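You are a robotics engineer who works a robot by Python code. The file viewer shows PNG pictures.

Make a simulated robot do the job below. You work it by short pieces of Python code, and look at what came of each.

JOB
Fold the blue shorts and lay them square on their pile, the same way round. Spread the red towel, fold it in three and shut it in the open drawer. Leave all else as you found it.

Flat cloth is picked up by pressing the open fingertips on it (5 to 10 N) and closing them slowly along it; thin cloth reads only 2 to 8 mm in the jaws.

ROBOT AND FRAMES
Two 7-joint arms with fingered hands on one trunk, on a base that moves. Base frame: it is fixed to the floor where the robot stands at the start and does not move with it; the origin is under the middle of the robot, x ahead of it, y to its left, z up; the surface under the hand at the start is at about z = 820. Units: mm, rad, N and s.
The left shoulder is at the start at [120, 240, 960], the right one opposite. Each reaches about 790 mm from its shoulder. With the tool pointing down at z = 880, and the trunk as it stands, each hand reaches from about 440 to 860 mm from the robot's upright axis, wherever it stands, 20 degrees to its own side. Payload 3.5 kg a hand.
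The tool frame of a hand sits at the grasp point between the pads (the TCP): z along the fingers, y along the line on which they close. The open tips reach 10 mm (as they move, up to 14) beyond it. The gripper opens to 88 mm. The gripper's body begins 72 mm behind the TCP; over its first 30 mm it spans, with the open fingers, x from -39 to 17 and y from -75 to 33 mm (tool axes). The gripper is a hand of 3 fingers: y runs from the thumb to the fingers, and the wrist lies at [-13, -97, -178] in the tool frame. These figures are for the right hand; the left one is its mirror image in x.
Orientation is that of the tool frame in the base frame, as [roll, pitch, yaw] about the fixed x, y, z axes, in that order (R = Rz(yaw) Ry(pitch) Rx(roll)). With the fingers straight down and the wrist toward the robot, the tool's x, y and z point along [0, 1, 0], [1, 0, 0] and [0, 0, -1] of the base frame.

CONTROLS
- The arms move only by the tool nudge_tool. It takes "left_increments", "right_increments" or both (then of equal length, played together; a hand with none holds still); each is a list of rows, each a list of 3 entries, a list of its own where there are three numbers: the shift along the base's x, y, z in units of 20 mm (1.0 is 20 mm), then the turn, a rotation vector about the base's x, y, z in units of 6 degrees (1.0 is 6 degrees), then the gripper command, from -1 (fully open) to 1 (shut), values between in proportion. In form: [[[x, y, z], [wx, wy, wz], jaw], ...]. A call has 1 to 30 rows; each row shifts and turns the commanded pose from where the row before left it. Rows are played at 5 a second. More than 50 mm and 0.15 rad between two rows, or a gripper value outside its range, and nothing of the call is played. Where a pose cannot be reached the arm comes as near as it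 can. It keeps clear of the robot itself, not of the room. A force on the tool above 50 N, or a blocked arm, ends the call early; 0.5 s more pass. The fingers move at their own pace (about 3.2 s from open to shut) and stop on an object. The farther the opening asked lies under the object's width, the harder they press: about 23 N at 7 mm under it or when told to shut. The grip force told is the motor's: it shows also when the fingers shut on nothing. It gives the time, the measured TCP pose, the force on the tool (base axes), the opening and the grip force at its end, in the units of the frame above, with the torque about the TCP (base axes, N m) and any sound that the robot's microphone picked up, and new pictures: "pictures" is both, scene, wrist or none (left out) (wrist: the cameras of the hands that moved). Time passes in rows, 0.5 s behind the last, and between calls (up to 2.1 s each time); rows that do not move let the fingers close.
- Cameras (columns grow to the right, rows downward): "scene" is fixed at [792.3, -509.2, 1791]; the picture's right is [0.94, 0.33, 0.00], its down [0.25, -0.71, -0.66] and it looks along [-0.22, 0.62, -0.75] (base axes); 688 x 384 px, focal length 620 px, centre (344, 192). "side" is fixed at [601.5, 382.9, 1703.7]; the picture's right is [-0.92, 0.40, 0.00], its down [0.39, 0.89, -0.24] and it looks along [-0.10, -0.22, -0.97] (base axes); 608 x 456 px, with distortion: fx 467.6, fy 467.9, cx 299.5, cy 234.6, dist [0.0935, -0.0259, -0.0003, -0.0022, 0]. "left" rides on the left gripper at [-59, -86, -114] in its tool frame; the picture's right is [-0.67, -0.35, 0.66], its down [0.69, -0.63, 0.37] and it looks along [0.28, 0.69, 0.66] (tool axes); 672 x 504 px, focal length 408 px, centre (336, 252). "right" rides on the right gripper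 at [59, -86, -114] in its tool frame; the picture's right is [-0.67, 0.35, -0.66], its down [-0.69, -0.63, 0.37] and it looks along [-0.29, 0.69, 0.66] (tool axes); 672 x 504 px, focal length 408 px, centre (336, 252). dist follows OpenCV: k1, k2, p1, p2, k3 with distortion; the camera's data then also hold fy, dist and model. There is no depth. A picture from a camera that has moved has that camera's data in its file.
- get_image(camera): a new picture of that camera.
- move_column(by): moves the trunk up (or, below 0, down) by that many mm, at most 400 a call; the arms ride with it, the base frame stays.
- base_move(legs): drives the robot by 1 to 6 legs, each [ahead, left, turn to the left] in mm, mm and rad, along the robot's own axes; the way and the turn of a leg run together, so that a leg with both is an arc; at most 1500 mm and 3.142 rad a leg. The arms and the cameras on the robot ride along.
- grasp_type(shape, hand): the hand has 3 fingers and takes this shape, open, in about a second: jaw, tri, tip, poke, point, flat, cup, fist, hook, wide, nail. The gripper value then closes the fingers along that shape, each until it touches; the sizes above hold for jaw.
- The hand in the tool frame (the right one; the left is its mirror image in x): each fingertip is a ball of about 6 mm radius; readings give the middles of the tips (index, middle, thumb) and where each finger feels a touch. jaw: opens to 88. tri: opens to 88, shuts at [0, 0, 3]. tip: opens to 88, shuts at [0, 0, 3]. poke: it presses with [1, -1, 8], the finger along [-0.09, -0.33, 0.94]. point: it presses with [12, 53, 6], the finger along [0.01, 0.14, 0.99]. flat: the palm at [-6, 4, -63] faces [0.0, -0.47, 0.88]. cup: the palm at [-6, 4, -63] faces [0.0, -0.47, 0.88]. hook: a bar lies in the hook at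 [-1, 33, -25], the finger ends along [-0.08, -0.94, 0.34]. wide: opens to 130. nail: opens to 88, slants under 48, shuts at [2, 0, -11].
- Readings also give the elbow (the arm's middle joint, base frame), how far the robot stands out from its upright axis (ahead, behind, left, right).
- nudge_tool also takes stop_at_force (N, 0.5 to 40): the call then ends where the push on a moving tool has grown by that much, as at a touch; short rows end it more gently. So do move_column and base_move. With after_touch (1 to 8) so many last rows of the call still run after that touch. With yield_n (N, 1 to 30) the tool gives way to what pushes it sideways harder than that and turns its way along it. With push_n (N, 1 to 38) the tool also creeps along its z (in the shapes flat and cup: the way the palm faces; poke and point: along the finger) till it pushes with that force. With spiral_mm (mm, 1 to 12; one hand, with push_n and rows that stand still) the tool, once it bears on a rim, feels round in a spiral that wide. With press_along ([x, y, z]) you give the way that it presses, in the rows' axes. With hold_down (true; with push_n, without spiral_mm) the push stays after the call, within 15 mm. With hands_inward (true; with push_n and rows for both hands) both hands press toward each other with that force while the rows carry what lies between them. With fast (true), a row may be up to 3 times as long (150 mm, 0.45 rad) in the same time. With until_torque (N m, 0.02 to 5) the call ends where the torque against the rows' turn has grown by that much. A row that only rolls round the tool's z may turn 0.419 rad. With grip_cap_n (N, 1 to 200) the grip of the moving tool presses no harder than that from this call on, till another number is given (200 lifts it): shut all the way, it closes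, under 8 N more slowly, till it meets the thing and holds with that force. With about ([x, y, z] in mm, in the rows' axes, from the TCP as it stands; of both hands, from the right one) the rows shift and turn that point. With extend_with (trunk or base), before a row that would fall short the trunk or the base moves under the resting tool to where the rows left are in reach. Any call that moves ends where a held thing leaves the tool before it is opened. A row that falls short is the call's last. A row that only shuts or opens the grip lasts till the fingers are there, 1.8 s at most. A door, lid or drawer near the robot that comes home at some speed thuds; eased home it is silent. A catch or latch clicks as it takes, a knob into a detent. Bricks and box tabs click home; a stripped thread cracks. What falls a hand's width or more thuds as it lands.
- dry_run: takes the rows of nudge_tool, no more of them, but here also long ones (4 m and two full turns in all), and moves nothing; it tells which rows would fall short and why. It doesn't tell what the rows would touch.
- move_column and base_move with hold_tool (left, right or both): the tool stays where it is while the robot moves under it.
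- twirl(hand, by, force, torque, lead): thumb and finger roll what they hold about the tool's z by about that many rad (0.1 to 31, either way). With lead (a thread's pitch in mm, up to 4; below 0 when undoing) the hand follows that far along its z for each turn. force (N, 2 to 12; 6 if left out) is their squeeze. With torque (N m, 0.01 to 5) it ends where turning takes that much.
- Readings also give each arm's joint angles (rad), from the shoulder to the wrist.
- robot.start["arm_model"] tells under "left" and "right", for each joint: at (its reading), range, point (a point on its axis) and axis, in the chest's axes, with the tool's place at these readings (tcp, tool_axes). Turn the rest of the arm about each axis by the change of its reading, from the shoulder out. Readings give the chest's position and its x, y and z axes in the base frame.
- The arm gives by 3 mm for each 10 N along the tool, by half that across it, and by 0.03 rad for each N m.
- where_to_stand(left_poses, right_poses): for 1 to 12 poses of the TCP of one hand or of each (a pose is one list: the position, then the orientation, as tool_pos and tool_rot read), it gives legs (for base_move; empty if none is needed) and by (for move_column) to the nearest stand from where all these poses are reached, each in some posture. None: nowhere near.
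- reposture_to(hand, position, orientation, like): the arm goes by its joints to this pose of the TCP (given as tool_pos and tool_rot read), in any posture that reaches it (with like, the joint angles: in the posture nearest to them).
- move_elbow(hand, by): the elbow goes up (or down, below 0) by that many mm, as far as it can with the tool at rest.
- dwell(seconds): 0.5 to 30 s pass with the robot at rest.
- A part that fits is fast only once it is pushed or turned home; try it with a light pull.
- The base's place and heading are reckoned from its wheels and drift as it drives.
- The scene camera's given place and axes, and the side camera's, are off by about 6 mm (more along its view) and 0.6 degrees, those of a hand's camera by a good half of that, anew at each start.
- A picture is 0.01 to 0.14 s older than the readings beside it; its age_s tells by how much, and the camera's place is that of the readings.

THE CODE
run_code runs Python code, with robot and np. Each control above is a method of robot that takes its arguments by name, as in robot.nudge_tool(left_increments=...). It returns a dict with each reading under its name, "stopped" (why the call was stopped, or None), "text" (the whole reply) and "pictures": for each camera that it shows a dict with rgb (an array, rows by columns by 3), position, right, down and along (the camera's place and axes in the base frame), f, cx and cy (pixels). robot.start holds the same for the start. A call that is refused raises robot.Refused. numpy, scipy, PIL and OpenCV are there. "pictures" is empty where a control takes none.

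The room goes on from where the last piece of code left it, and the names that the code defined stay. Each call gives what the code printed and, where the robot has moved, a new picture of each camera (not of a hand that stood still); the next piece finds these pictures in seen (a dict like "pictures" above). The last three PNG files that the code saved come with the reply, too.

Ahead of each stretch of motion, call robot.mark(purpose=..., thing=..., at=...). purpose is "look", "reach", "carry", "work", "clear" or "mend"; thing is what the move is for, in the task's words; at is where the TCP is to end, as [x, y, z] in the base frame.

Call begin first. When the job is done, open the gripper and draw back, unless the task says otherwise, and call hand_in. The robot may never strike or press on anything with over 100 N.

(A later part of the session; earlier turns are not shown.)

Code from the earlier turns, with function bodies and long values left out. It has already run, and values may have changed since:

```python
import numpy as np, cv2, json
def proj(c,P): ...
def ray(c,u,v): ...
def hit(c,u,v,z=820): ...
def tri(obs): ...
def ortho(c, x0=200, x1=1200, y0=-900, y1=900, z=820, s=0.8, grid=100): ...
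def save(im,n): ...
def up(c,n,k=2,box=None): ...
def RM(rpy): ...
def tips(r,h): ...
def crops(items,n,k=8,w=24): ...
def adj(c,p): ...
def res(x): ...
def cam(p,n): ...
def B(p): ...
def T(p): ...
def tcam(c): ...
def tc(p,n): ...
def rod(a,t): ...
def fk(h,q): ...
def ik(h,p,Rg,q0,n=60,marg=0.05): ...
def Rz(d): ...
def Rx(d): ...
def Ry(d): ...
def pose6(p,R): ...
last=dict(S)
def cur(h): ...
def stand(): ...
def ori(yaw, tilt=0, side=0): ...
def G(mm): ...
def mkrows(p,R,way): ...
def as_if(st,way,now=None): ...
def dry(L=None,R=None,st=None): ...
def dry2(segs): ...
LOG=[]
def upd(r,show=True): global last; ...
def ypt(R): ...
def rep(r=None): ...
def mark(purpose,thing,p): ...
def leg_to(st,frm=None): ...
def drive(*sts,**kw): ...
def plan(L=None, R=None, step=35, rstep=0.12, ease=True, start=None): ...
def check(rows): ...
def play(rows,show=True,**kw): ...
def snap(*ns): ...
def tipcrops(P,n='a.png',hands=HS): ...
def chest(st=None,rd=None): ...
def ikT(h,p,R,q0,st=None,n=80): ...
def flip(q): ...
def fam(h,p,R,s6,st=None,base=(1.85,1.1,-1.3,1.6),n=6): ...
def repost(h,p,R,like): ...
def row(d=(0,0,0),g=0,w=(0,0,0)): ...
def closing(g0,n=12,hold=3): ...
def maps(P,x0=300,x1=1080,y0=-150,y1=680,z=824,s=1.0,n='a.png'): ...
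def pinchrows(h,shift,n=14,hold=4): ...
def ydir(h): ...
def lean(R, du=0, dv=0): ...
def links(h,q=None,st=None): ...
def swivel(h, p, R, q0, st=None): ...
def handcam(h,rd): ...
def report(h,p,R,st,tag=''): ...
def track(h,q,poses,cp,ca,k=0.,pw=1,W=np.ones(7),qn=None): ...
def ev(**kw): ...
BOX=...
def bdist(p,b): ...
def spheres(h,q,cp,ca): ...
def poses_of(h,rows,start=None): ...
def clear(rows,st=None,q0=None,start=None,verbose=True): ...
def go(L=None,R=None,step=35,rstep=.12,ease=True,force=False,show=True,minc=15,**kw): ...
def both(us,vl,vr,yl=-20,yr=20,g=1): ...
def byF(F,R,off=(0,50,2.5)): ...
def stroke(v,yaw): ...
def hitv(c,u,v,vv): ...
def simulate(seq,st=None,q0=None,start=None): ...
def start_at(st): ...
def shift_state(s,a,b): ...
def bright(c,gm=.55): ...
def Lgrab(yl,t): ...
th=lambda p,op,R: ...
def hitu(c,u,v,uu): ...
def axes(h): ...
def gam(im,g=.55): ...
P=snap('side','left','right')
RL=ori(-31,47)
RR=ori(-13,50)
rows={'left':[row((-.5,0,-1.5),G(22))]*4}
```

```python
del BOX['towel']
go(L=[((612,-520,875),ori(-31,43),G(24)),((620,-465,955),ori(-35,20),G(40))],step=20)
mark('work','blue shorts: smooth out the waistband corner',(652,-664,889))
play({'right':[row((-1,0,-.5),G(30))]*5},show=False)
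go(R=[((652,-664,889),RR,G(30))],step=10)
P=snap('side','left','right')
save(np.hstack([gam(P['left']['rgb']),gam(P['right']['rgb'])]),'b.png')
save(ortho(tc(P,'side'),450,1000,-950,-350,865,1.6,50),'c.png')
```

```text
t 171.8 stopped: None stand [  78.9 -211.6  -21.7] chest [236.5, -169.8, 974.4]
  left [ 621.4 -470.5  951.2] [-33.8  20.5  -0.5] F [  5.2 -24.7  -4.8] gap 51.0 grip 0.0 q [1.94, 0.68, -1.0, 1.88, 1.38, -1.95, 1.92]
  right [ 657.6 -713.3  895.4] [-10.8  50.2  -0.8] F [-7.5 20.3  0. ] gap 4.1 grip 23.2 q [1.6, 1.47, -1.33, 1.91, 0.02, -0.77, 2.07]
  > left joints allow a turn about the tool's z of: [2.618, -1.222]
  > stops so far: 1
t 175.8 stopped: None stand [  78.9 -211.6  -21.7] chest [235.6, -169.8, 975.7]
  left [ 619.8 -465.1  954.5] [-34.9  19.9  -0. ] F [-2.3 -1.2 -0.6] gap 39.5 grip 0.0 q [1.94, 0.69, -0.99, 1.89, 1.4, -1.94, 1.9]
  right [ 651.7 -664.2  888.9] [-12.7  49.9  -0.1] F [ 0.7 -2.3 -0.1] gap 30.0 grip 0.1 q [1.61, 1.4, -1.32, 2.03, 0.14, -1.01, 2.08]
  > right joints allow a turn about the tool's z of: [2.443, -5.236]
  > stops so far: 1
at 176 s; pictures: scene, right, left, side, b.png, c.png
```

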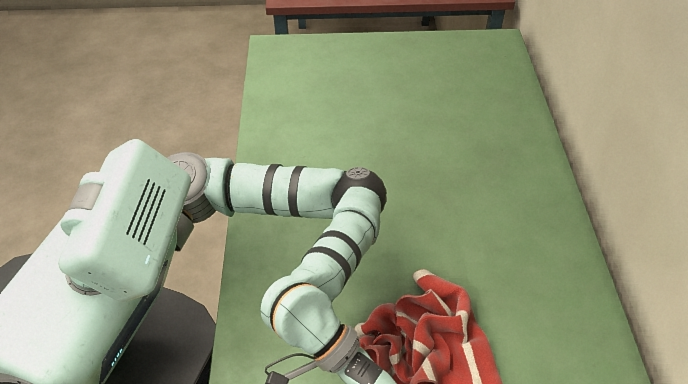

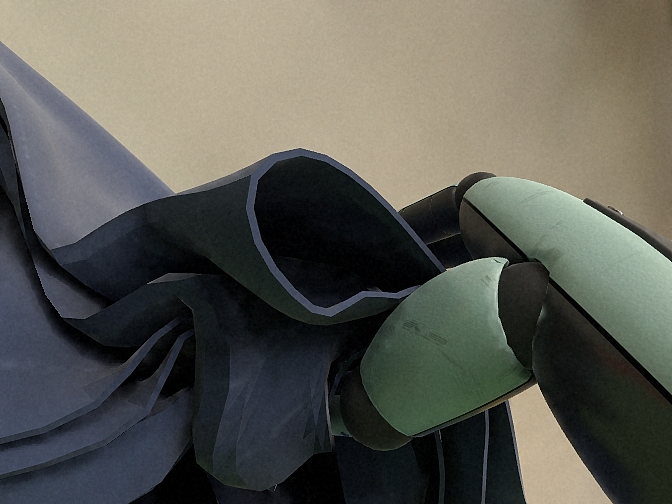

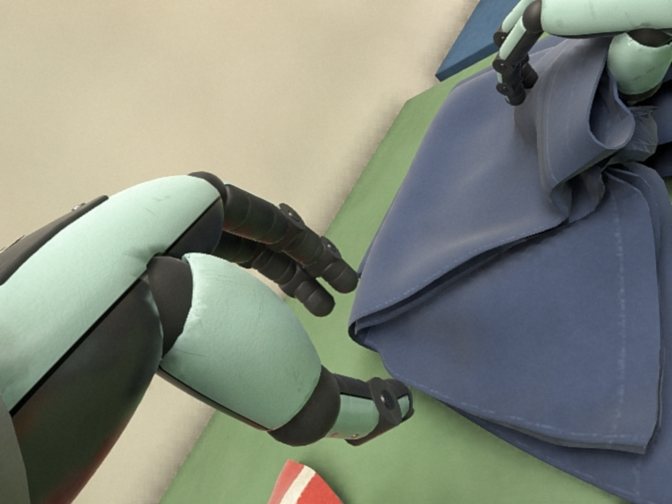

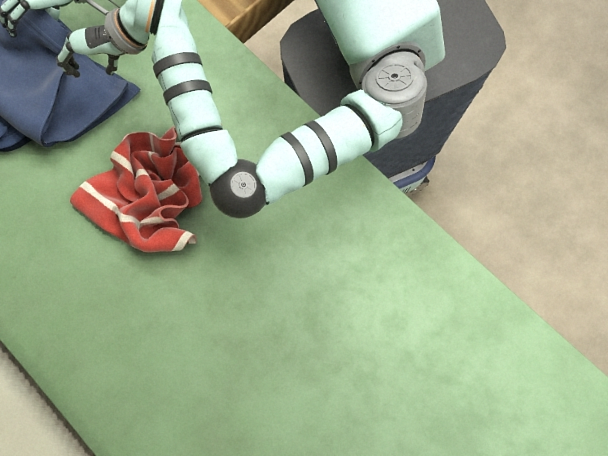

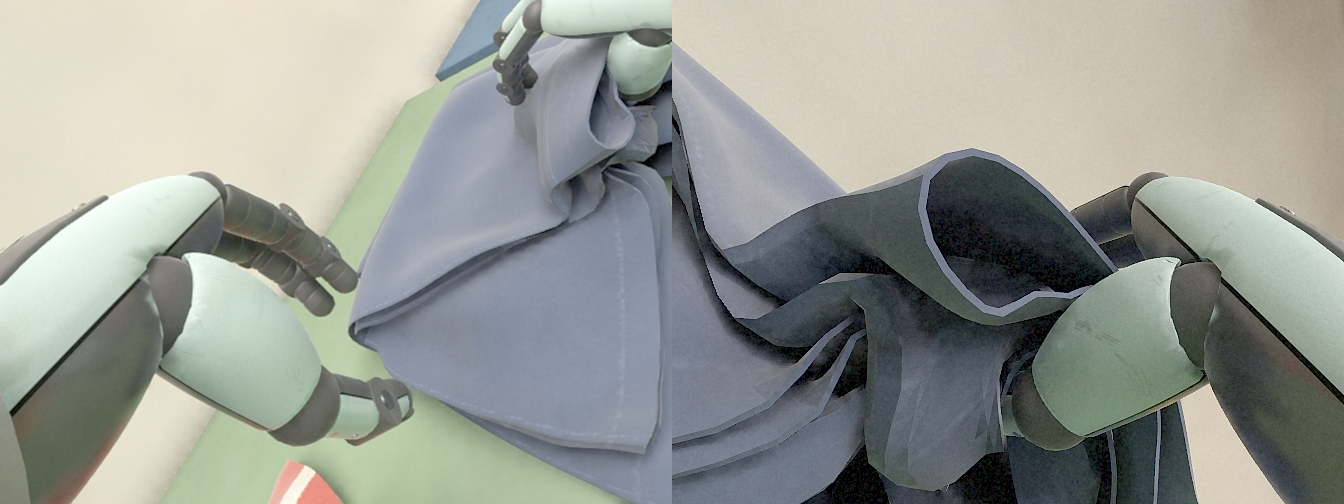

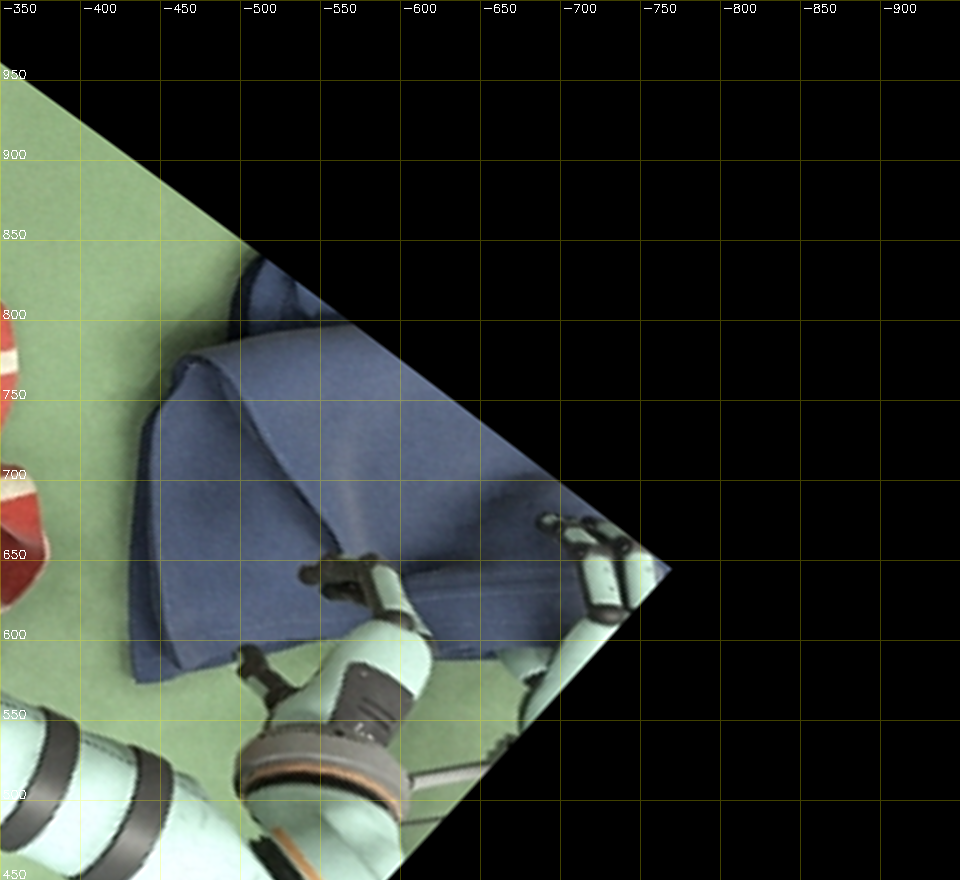

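```python
cl=tc(P,'left');cs=tc(P,'side')
a=ortho(cl,520,900,-880,-400,830,2,50);b=ortho(cs,520,900,-880,-400,830,2,50)
save(np.vstack([gam(a,.7),gam(b,.7)]),'a.png')
up(gam(P['left']['rgb'],.7),'b.png',3,(330,0,672,504))
up(gam(P['side']['rgb'],.7),'c.png',6,(0,0,200,170))
```

```text
at 176 s; pictures: a.png, b.png, c.png
```

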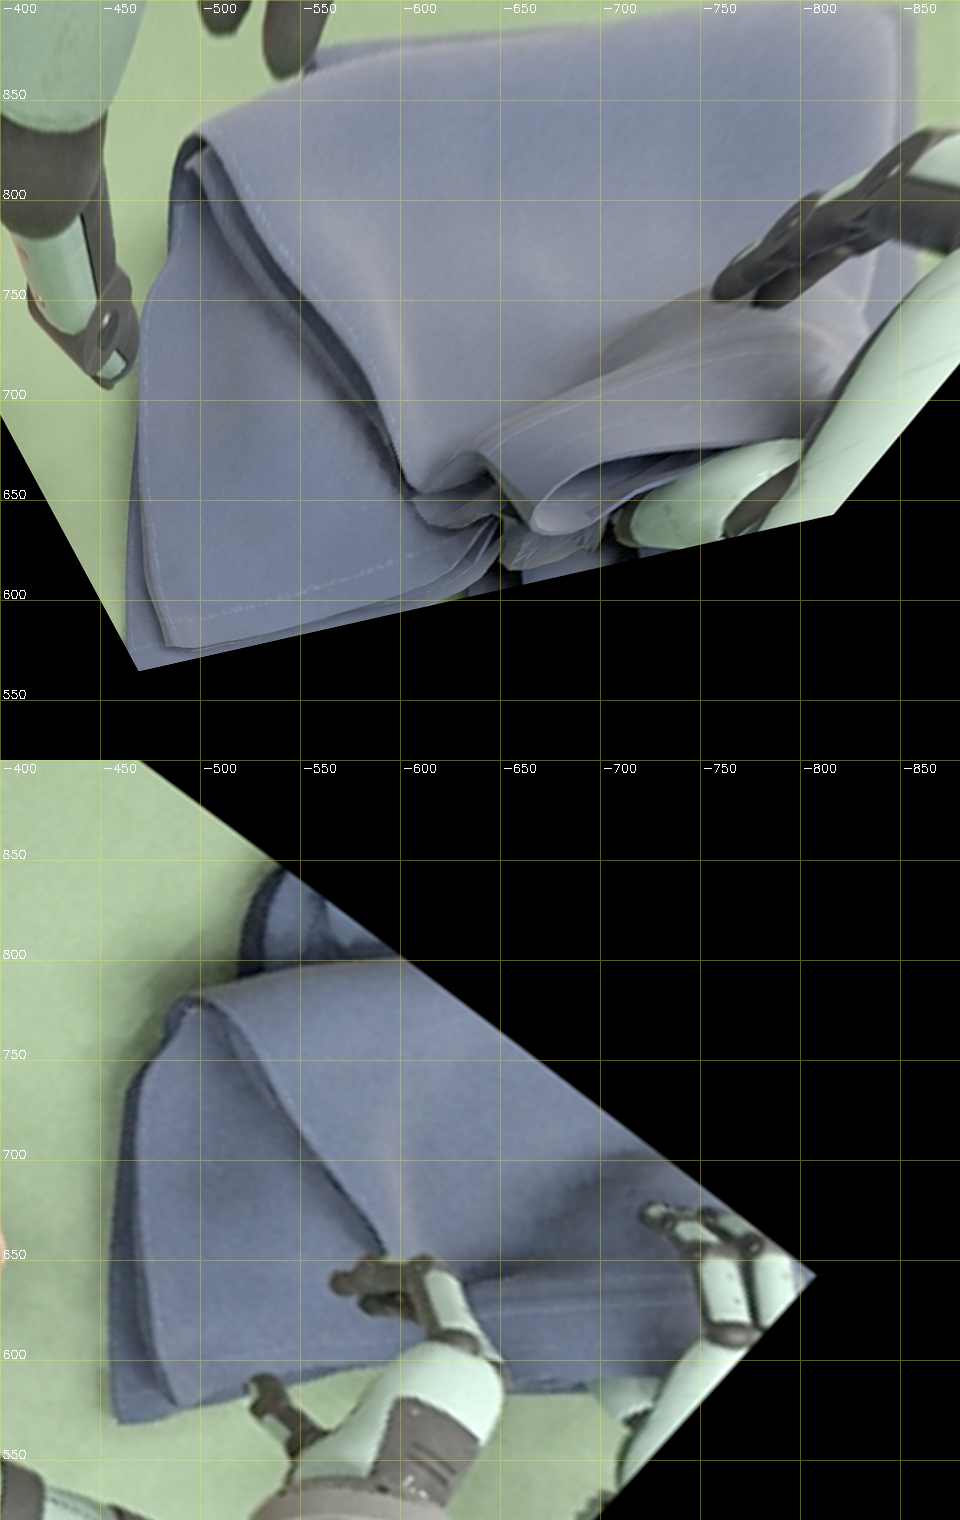

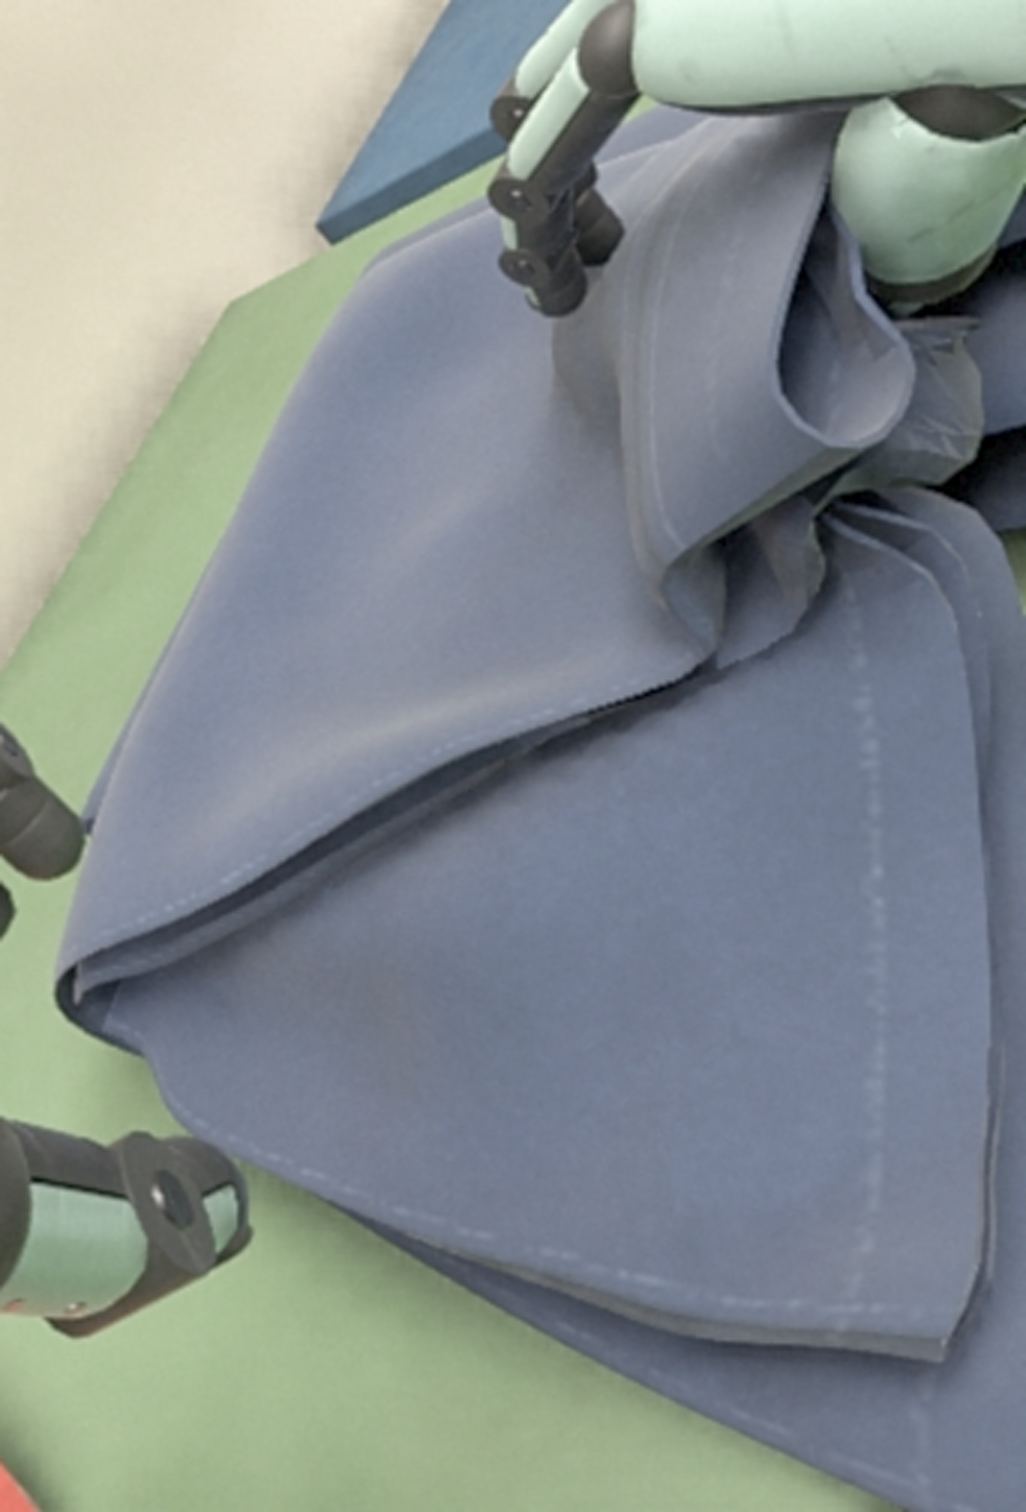

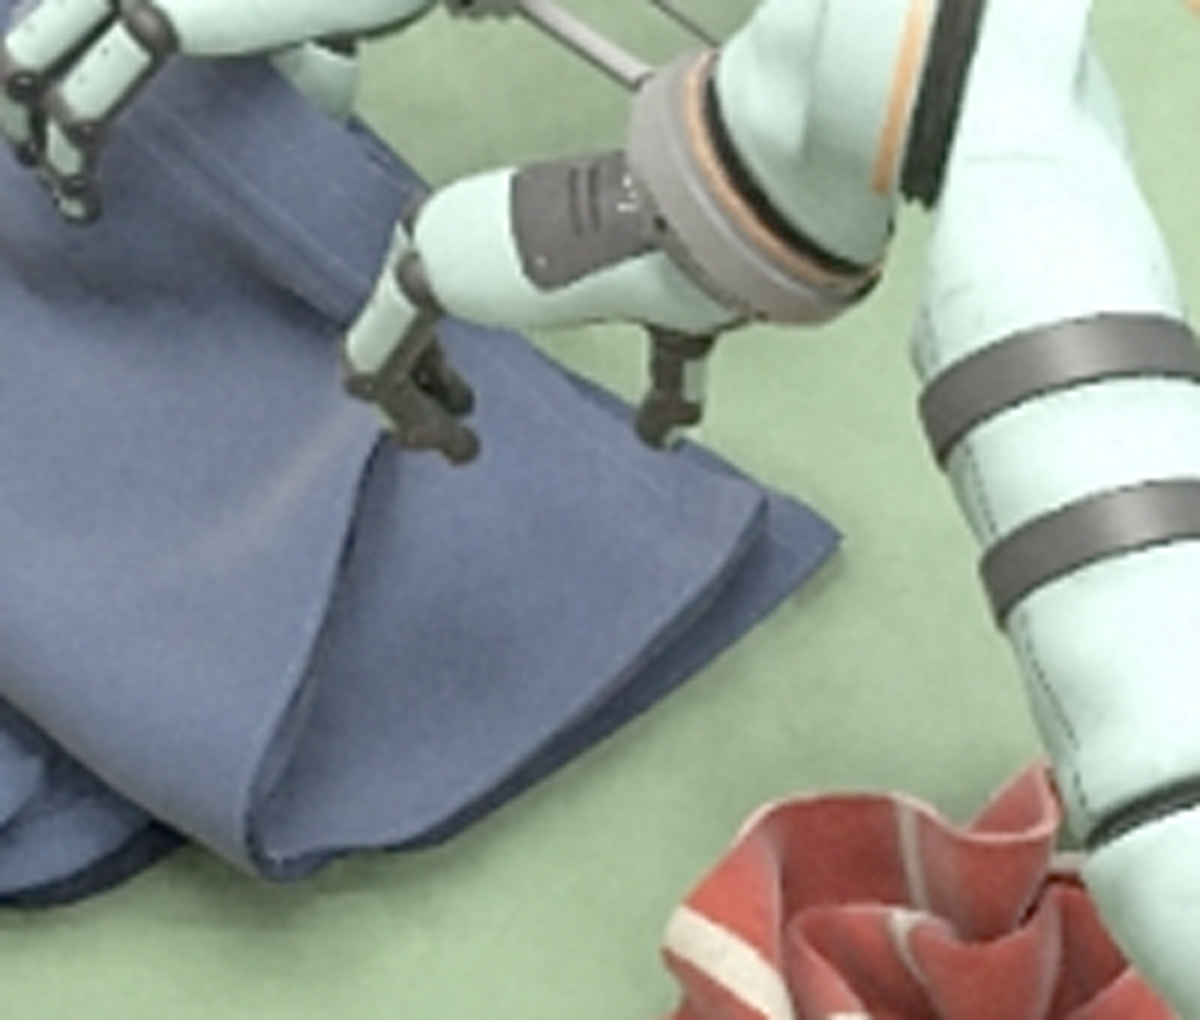

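```python
cr=tc(P,'right')
print('tube left',tri([(cl,330+850/3,445/3),(cr,258,235)]))
Lw=[((616,-485,915),ori(-25,8),G(44)),((614,-496,872),ori(-20,0),G(44))]
Rw=[((653,-676,887),ori(-11,50),G(30)),((655,-684,885),ori(-9,50),G(26))]
simulate([('a',Lw,Rw)])
print(check(plan(Lw,Rw)))
def campos(h,p,R): return np.array(p)+R@np.array([-59 if h=='left' else 59,-86,-114])
print(campos('left',(614,-496,830),ori(-20,0)).round(),campos('right',Rw[-1][0],Rw[-1][1]).round())
print(check(plan(Lw+[((632,-504,830),ori(-20,0),1)],Rw+[Rw[-1]])))
```

```text
tube left (array([ 592.59981105, -597.92439184,  894.96817802]), [np.float64(2.2040868472142368), np.float64(2.2040868472142505)])
a
  clr left (107, 'cuff', 'pile', 5) elbow end [ 577. -173.  998.] q [1.97, 0.48, -1.12, 1.52, 1.66, -2.06, 2.1] margin 0.66 err 0
  clr right (46, 'cam', 'table', 5) elbow end [ 200. -778.  990.] q [1.57, 1.43, -1.31, 1.95, 0.01, -0.8, 2.08] margin 0.50 err 0
(True, 'every row is in reach')
[ 513. -522.  944.] [ 523. -603.  892.]
(True, 'every row is in reach')
at 176 s; pictures: scene, side
```

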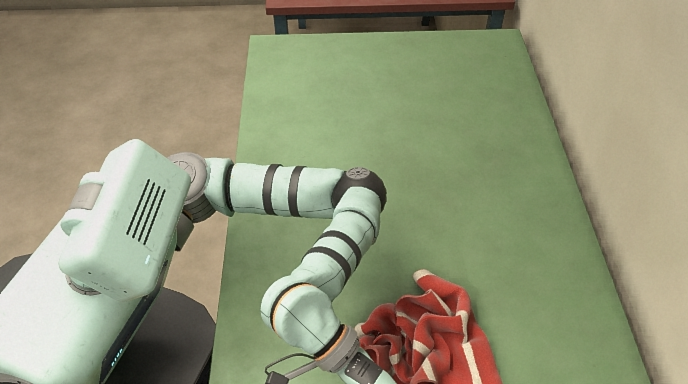

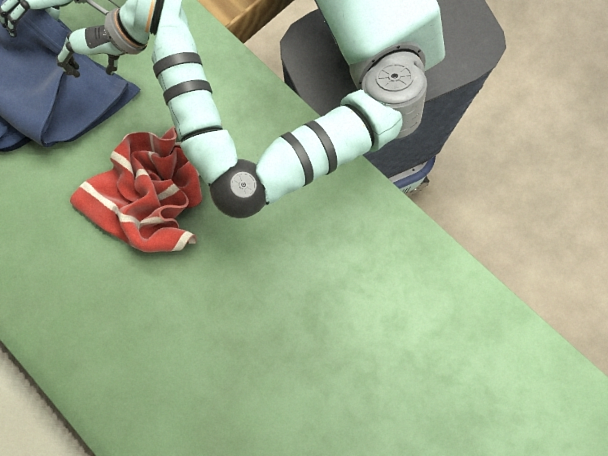

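```python
mark('mend','blue shorts: take the hem corner again',(614,-496,872))
go(Lw,Rw,step=18)
P=snap('side','left','right')
cl=tc(P,'left');cs=tc(P,'side')
a=ortho(cl,520,800,-750,-400,830,2.5,50);b=ortho(cs,520,800,-750,-400,830,2.5,50)
save(np.vstack([gam(a,.7),gam(b,.7)]),'a.png')
save(np.hstack([gam(P['left']['rgb']),gam(P['right']['rgb'])]),'b.png')
print([T(x).round() for x in tips(last,'left')],[T(x).round() for x in tips(last,'right')])
```

```text
t 177.6 stopped: None stand [  78.9 -211.6  -21.7] chest [235.6, -169.8, 975.8]
  left [ 613.5 -495.6  872. ] [-20.1  -0.1  -0.2] F [0.2 0.3 0.3] gap 43.2 grip 0.0 q [1.97, 0.48, -1.12, 1.53, 1.66, -2.06, 2.11]
  right [ 655.5 -684.6  885. ] [-9.6 50.   0.3] F [-0.1 -0.7 -0.4] gap 17.5 grip 2.1 q [1.57, 1.43, -1.31, 1.96, 0.01, -0.82, 2.09]
  > left joints allow a turn about the tool's z of: [2.269, -0.873]
  > right joints allow a turn about the tool's z of: [1.222, -4.538]
  > stops so far: 1
[array([ 638., -510.,  869.]), array([ 643., -496.,  869.]), array([ 587., -486.,  869.])] [array([ 666., -681.,  892.]), array([ 664., -695.,  894.]), array([ 650., -683.,  876.])]
at 178 s; pictures: scene, right, left, side, a.png, b.png
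```

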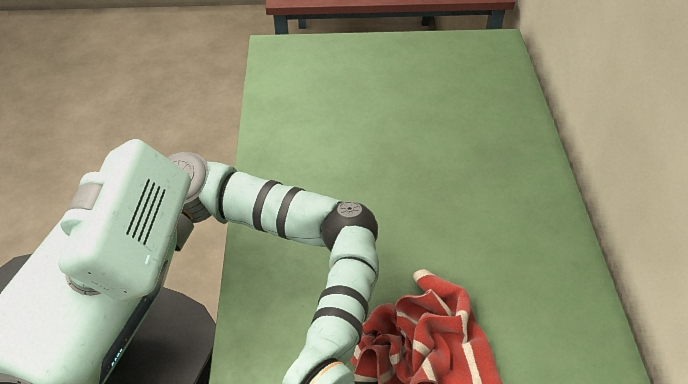

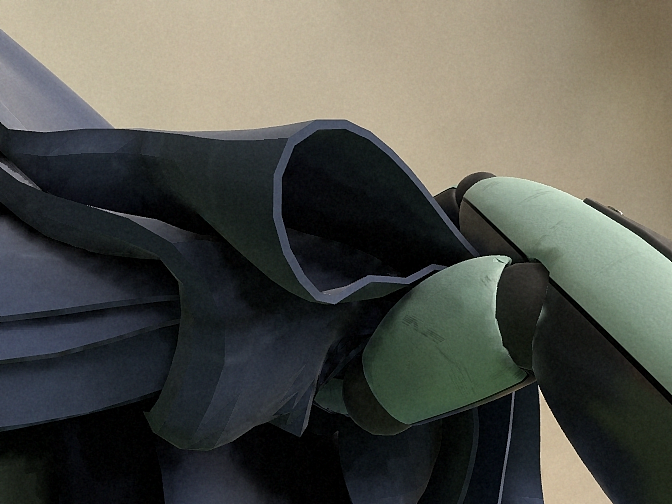

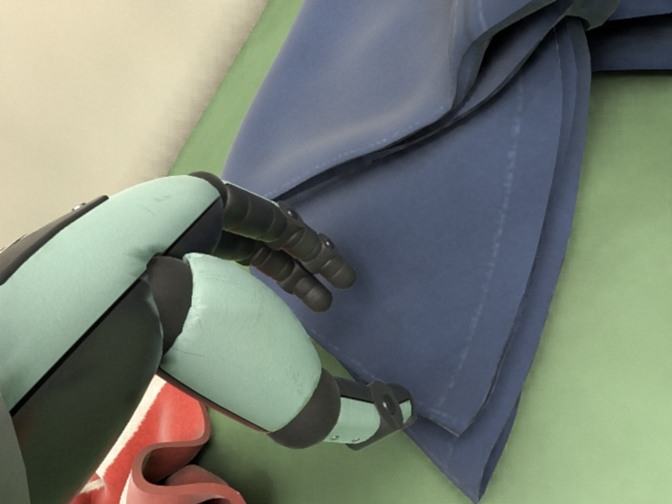

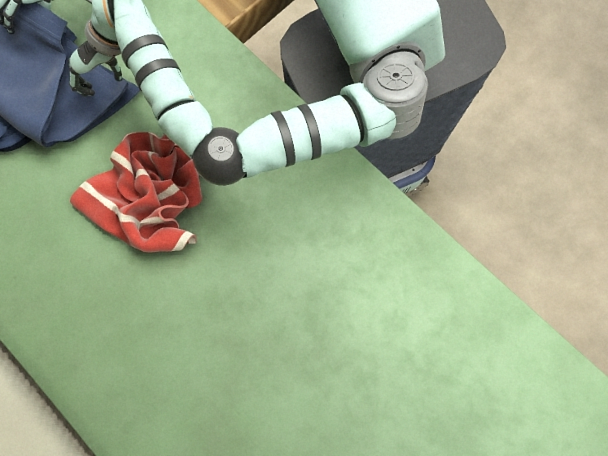

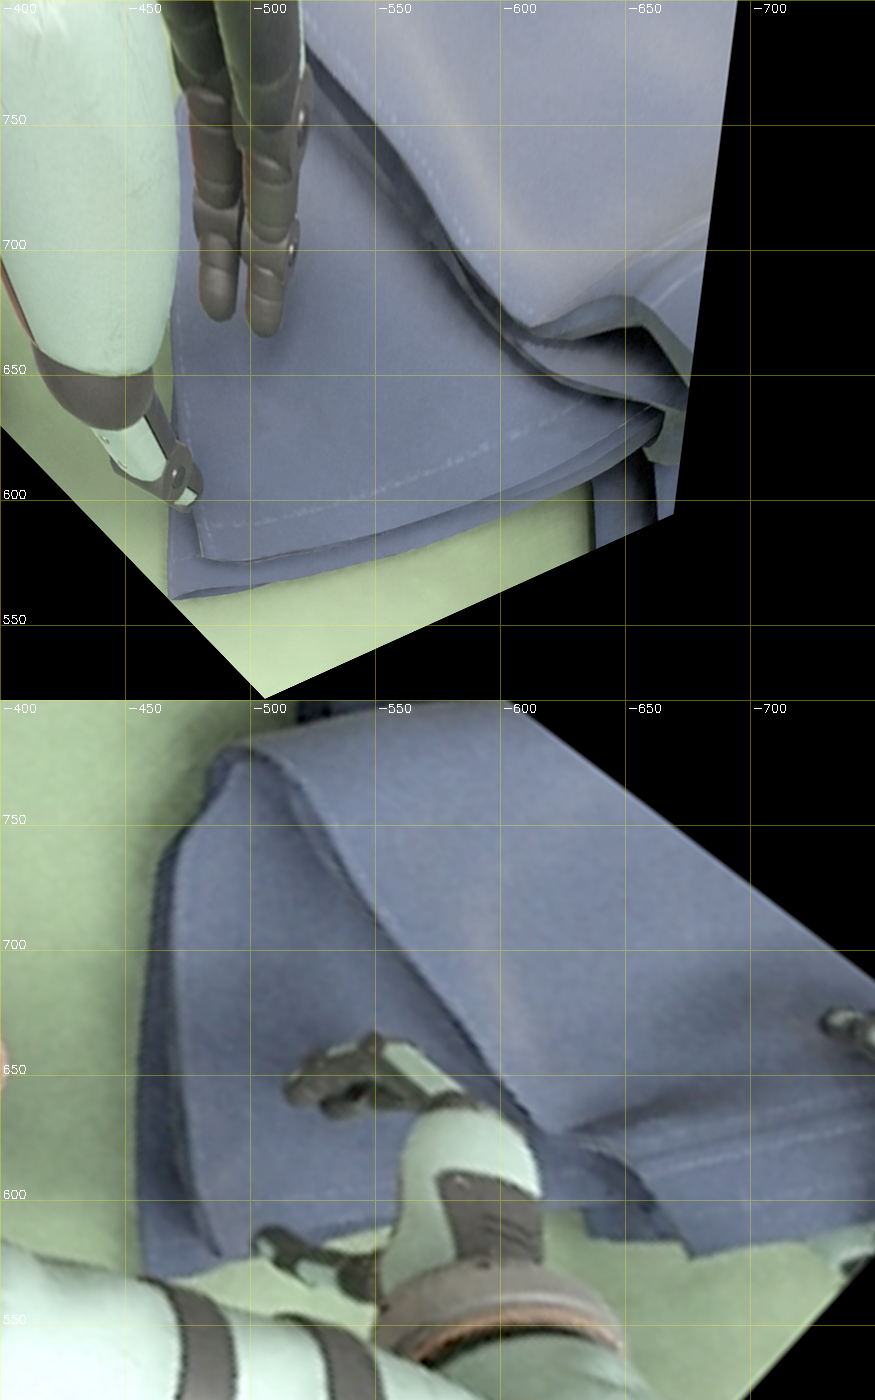

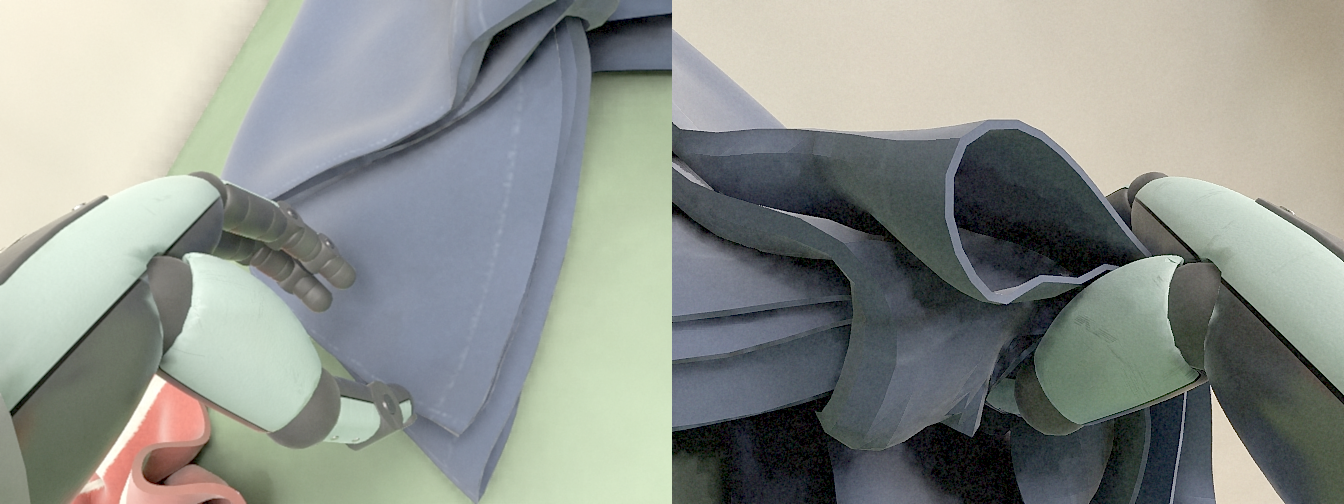

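```python
pR,RRc=cur('right')
go([((616,-501,848),ori(-20,0),G(44))],[(pR+[0,0,2],RRc,1)],step=10,show=False)
r=play({'left':[row(g=G(44))]*6},push_n=8)
print([T(x).round() for x in tips(last,'left')])
r=play({'left':pinchrows('left',17*ydir('left'),n=10,hold=4)},push_n=7)
P=snap('side','left','right')
save(np.hstack([gam(P['left']['rgb']),gam(P['right']['rgb'])]),'b.png')
```

```text
t 181.2 stopped: None stand [  78.9 -211.6  -21.7] chest [235.3, -169.7, 975.8]
  left [ 616.3 -501.6  835. ] [-19.6  -0.   -0.1] F [ 0.  -1.   2.7] gap 43.7 grip 0.0 q [1.91, 0.45, -1.15, 1.51, 1.56, -2.0, 2.1]
  right [ 655.1 -683.9  886.8] [-9.5 50.   0.2] F [-0.7 -0.2 -0.8] gap 3.5 grip 22.8 q [1.58, 1.44, -1.31, 1.96, 0.02, -0.82, 2.08]
  > left_mean force: [0.08, -1.55, 1.66]
  > right_mean force: [-0.42, -0.19, -1.0]
  > left joints allow a turn about the tool's z of: [2.269, -0.873]
  > stops so far: 1
[array([ 641., -515.,  832.]), array([ 646., -502.,  832.]), array([ 590., -492.,  832.])]
t 184.6 stopped: None stand [  78.9 -211.6  -21.7] chest [234.7, -169.6, 975.9]
  left [ 632.3 -507.5  831.3] [-19.7   0.1  -0.2] F [-1.2 -0.1  7.2] gap 3.1 grip 22.8 q [1.9, 0.43, -1.14, 1.44, 1.51, -1.95, 2.02]
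  right [ 654.8 -683.8  887.2] [-9.5 50.1  0.2] F [ 1.1 -0.4 -1. ] gap 1.4 grip 23.1 q [1.58, 1.44, -1.31, 1.96, 0.02, -0.82, 2.08]
  > left_mean force: [-1.34, -1.58, 8.02]
  > right_mean force: [0.64, -0.23, -1.1]
  > left joints allow a turn about the tool's z of: [2.094, -0.873]
  > stops so far: 1
at 185 s; pictures: scene, right, left, side, b.png
```

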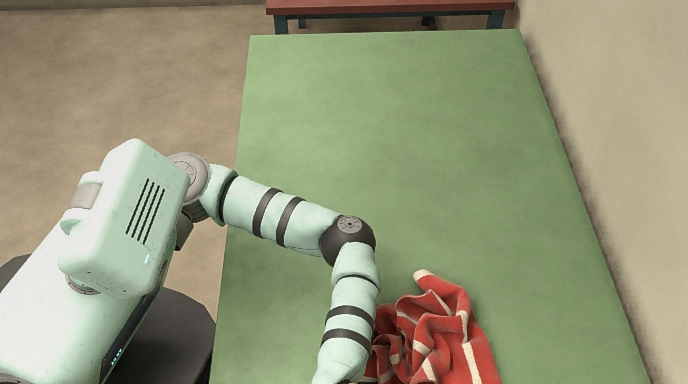

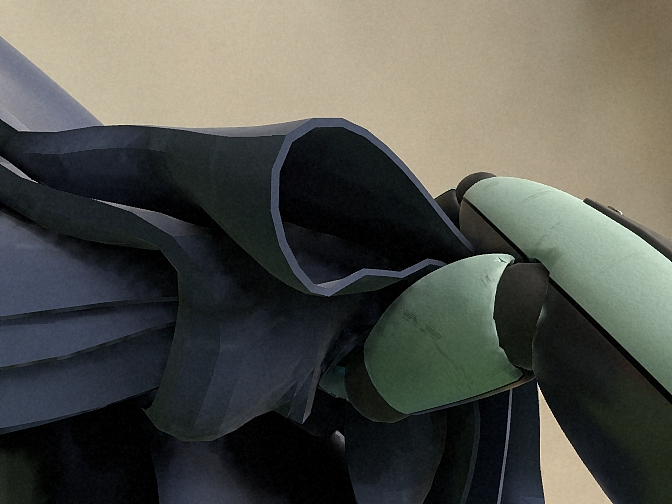

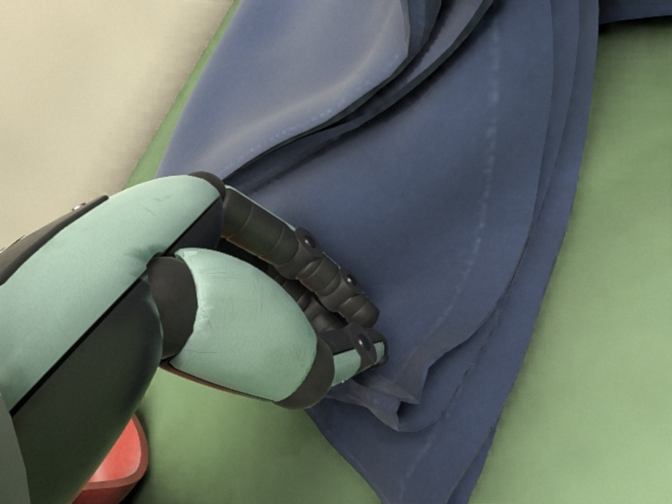

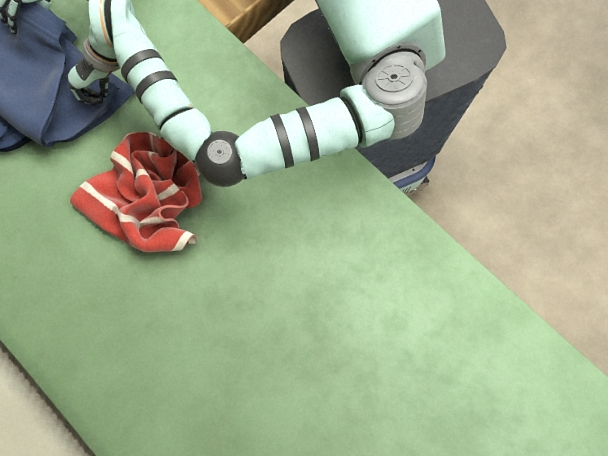

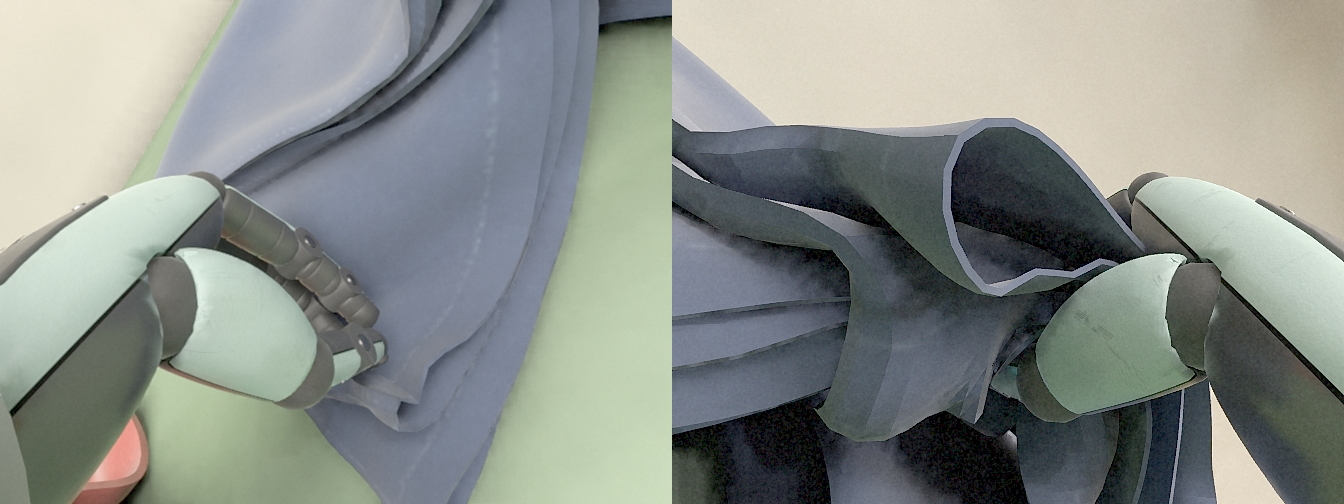

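```python
print(last['text'])
for r in LOG[-9:]:
    print(r['right_opening'] if 'right_opening' in r else [k for k in r if 'right' in k], r['right_fingertips'], [ (k,r[k]) for k in r if 'touch' in k and 'right' in k])
up(gam(P['right']['rgb'],.45),'a.png',4,(200,250,520,504))
up(gam(P['side']['rgb'],.7),'c.png',6,(0,0,200,170))
```

```text
t: 184.6
left_tool_pos: [773.2, -243.8, 831.3]
left_tool_rot: [3.14, 0.003, 1.597]
left_ft_force: [-1.1, -0.5, 7.2]
left_mean force: [-1.34, -1.58, 8.02]
left_moment: [0.06, -0.11, 0.16]
left_finger_gap: 3.1
left_grasp_force: 22.8
left_shape: jaw
left_fingertips: [[-5.2, 5.5, 2.9], [8.7, 4.5, 1.4], [-1.1, -7.5, 1.9]]
left_joint angles: [1.899, 0.429, -1.141, 1.44, 1.511, -1.948, 2.016]
left_elbow: [600.0, 42.0, 971.0]
right_tool_pos: [858.1, -400.0, 887.2]
right_tool_rot: [2.267, -0.002, 1.778]
right_ft_force: [1.2, 0.0, -1.0]
right_mean force: [0.64, -0.23, -1.1]
right_moment: [-0.4, -0.32, 0.16]
right_finger_gap: 1.4
right_grasp_force: 23.1
right_shape: jaw
right_fingertips: [[5.3, 6.9, 2.7], [-11.8, 6.2, 2.7], [-0.3, -8.8, 2.9]]
right_joint angles: [1.578, 1.435, -1.312, 1.958, 0.021, -0.815, 2.084]
right_elbow: [468.0, -651.0, 993.0]
left joints allow a turn about the tool's z of: [2.094, -0.873]
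trunk travel left (down, up): [-71.0, 384.0]
robot x, y, heading: [150.2, -168.6, -0.007]
stands out: [730.0, 260.0, 300.0, 550.0]
chest position: [234.7, -169.6, 975.9]
chest axes: [[0.9265, -0.0031, -0.3763], [0.0036, 1.0, 0.0004], [0.3763, -0.0017, 0.9265]]
stops so far: 1
['right_tool_pos', 'right_tool_rot', 'right_ft_force', 'right_moment', 'right_finger_gap', 'right_grasp_force', 'right_shape', 'right_fingertips', 'right_joint angles', 'right_elbow', "right joints allow a turn about the tool's z of"] [[1.2, 9.7, 2.1], [-10.2, 10.4, 3.4], [-0.6, -6.2, 1.1]] []
['right_tool_pos', 'right_tool_rot', 'right_ft_force', 'right_moment', 'right_finger_gap', 'right_grasp_force', 'right_shape', 'right_fingertips', 'right_joint angles', 'right_elbow'] [[1.2, 9.7, 2.1], [-10.2, 10.4, 3.4], [-0.6, -6.2, 1.1]] []
['right_tool_pos', 'right_tool_rot', 'right_ft_force', 'right_moment', 'right_finger_gap', 'right_grasp_force', 'right_shape', 'right_fingertips', 'right_joint angles', 'right_elbow'] [[2.1, 1.5, -0.3], [-9.1, 0.4, -1.4], [24.8, 6.4, -5.5]] []
['right_tool_pos', 'right_tool_rot', 'right_ft_force', 'right_moment', 'right_finger_gap', 'right_grasp_force', 'right_shape', 'right_fingertips', 'right_joint angles', 'right_elbow', "right joints allow a turn about the tool's z of"] [[4.8, 20.7, 3.0], [-8.7, 21.0, 2.6], [-5.0, -25.6, 1.9]] []
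['right_tool_pos', 'right_tool_rot', 'right_ft_force', 'right_moment', 'right_finger_gap', 'right_grasp_force', 'right_shape', 'right_fingertips', 'right_joint angles', 'right_elbow', "right joints allow a turn about the tool's z of"] [[4.8, 20.7, 3.0], [-8.7, 21.0, 2.6], [-0.3, -20.7, 1.7]] []
['right_tool_pos', 'right_tool_rot', 'right_ft_force', 'right_moment', 'right_finger_gap', 'right_grasp_force', 'right_shape', 'right_fingertips', 'right_joint angles', 'right_elbow', "right joints allow a turn about the tool's z of"] [[5.7, 11.6, 2.9], [-8.9, 13.2, 2.2], [0.9, -10.9, 1.4]] []
['right_tool_pos', 'right_tool_rot', 'right_ft_force', 'right_moment', 'right_finger_gap', 'right_grasp_force', 'right_shape', 'right_fingertips', 'right_joint angles', 'right_elbow', "right joints allow a turn about the tool's z of"] [[2.8, 8.2, 2.3], [-8.7, 7.9, 2.2], [0.7, -7.9, 0.0]] []
['right_tool_pos', 'right_tool_rot', 'right_ft_force', 'right_mean force', 'right_moment', 'right_finger_gap', 'right_grasp_force', 'right_shape', 'right_fingertips', 'right_joint angles', 'right_elbow'] [[5.3, 6.9, 2.7], [-10.0, 7.0, 3.5], [-0.3, -8.8, 2.9]] []
['right_tool_pos', 'right_tool_rot', 'right_ft_force', 'right_mean force', 'right_moment', 'right_finger_gap', 'right_grasp_force', 'right_shape', 'right_fingertips', 'right_joint angles', 'right_elbow'] [[5.3, 6.9, 2.7], [-11.8, 6.2, 2.7], [-0.3, -8.8, 2.9]] []
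at 185 s; pictures: a.png, c.png
```

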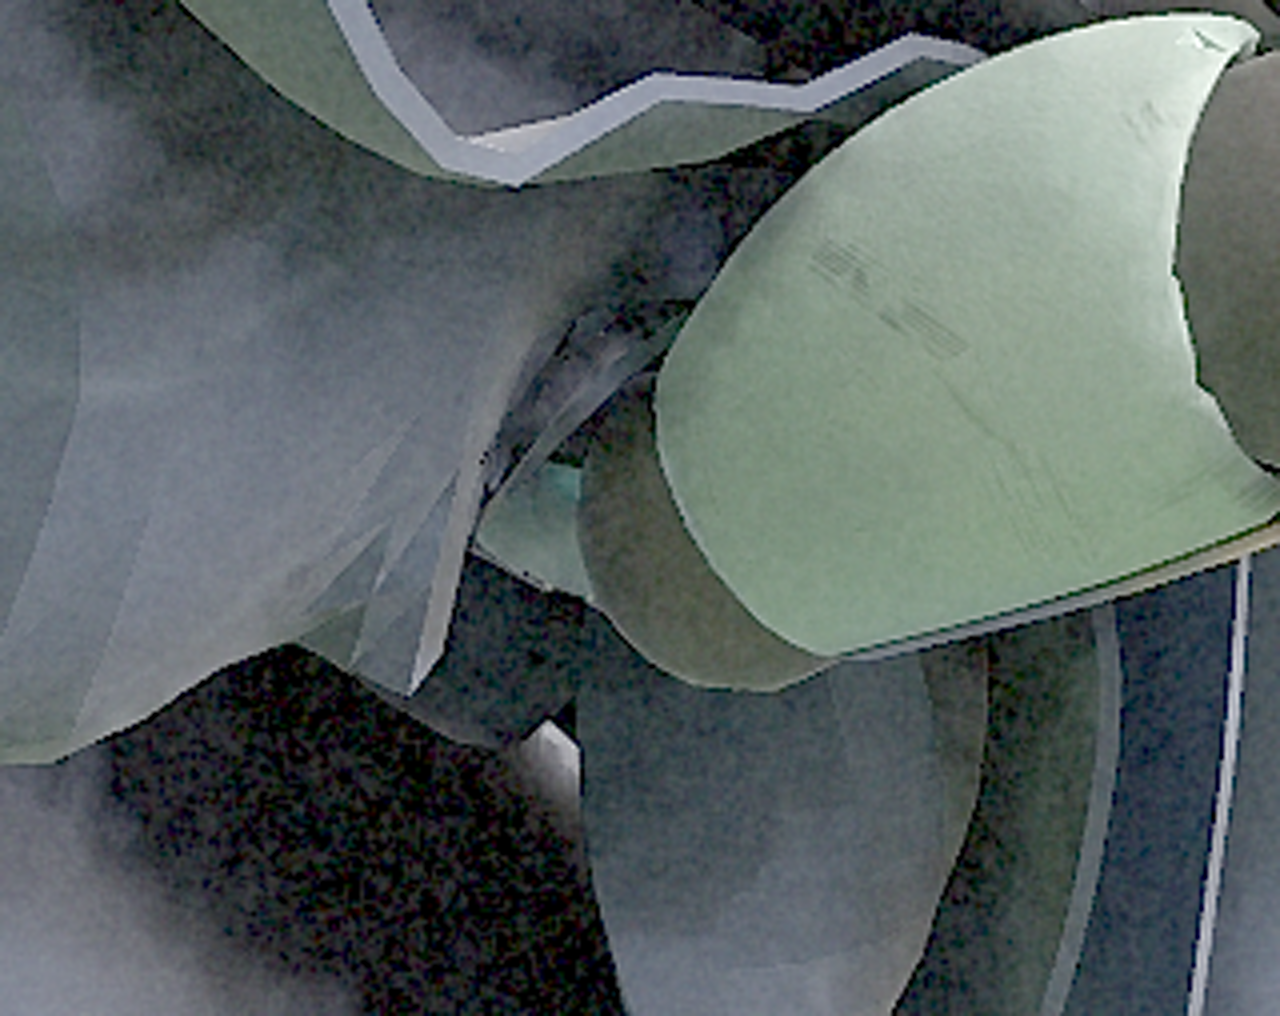

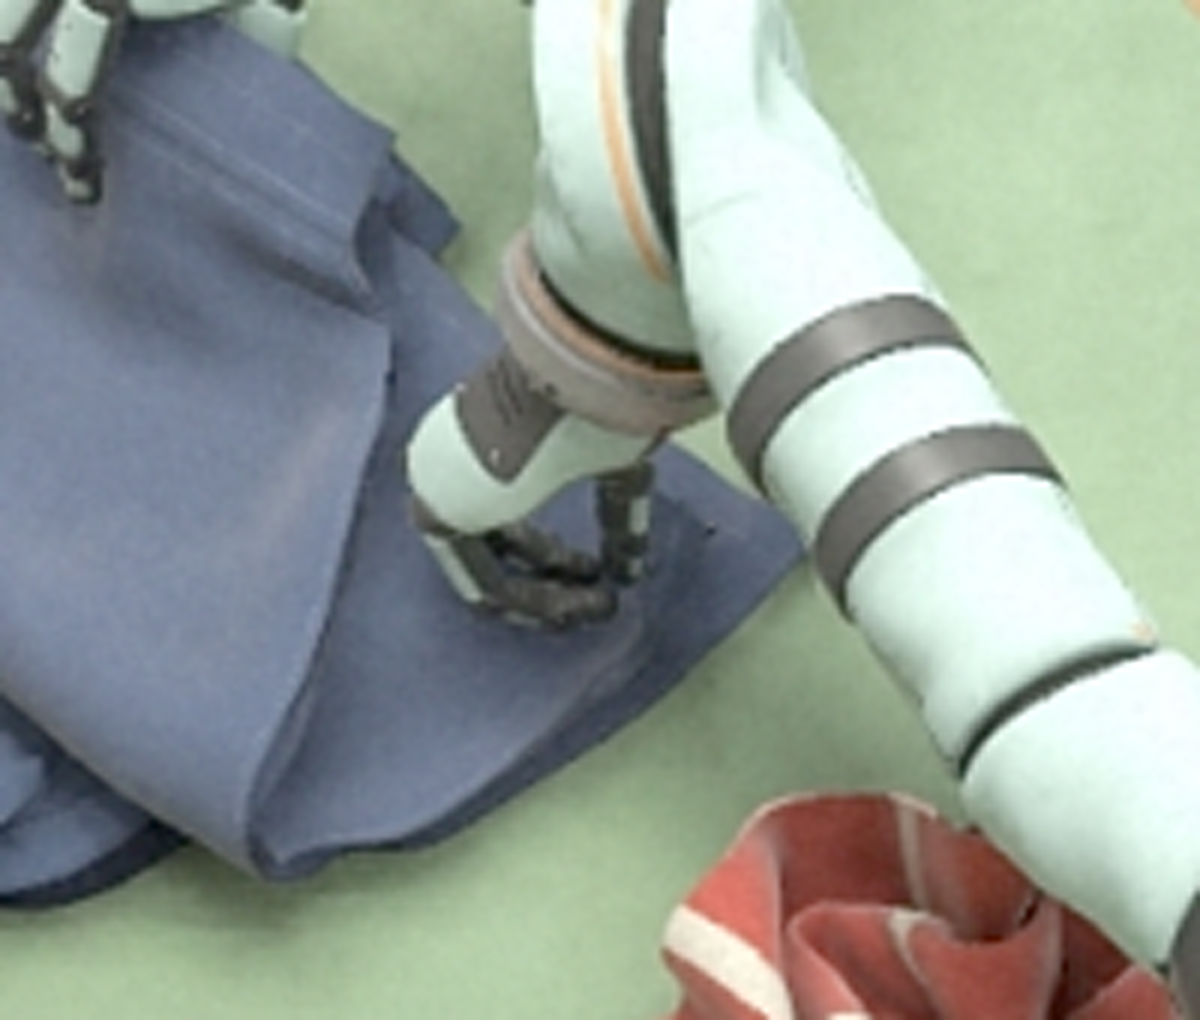

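```python
y=ydir('left')
rows=[row(-y*22/8+[0,0,(4 if i==0 else 0)],G(44*(i+1)/8)) for i in range(8)]+[row(-y*11/4+[-.5,.8,3],G(44+22*(i+1)/4)) for i in range(4)]+[row(g=G(66))]
play({'left':rows})
P=snap('side','left')
cl=tc(P,'left')
a=ortho(cl,520,720,-650,-420,826,4,10)
for p in tips(last,'left'):
    p=T(p); print(p.round()); cv2.circle(a,(int((-420-p[1])*4),int((720-p[0])*4)),24,(255,0,0),1)
save(gam(a,.7),'a.png')
```

```text
t 187.6 stopped: None stand [  78.9 -211.6  -21.7] chest [235.6, -169.8, 975.7]
  left [ 599.6 -493.3  843.7] [-19.6   0.   -0.1] F [-0.2 -1.7 -2.3] gap 65.7 grip 0.1 q [1.94, 0.47, -1.16, 1.59, 1.63, -2.05, 2.18]
  right [ 655.2 -684.2  886.9] [-9.6 50.   0.2] F [ 1.1 -1.1 -1.1] gap 1.4 grip 22.5 q [1.58, 1.44, -1.31, 1.96, 0.02, -0.82, 2.08]
  > left joints allow a turn about the tool's z of: [2.443, -0.873]
  > stops so far: 1
[ 634. -511.  841.]
[ 640. -497.  840.]
[ 563. -480.  840.]
at 188 s; pictures: scene, left, side, a.png
```

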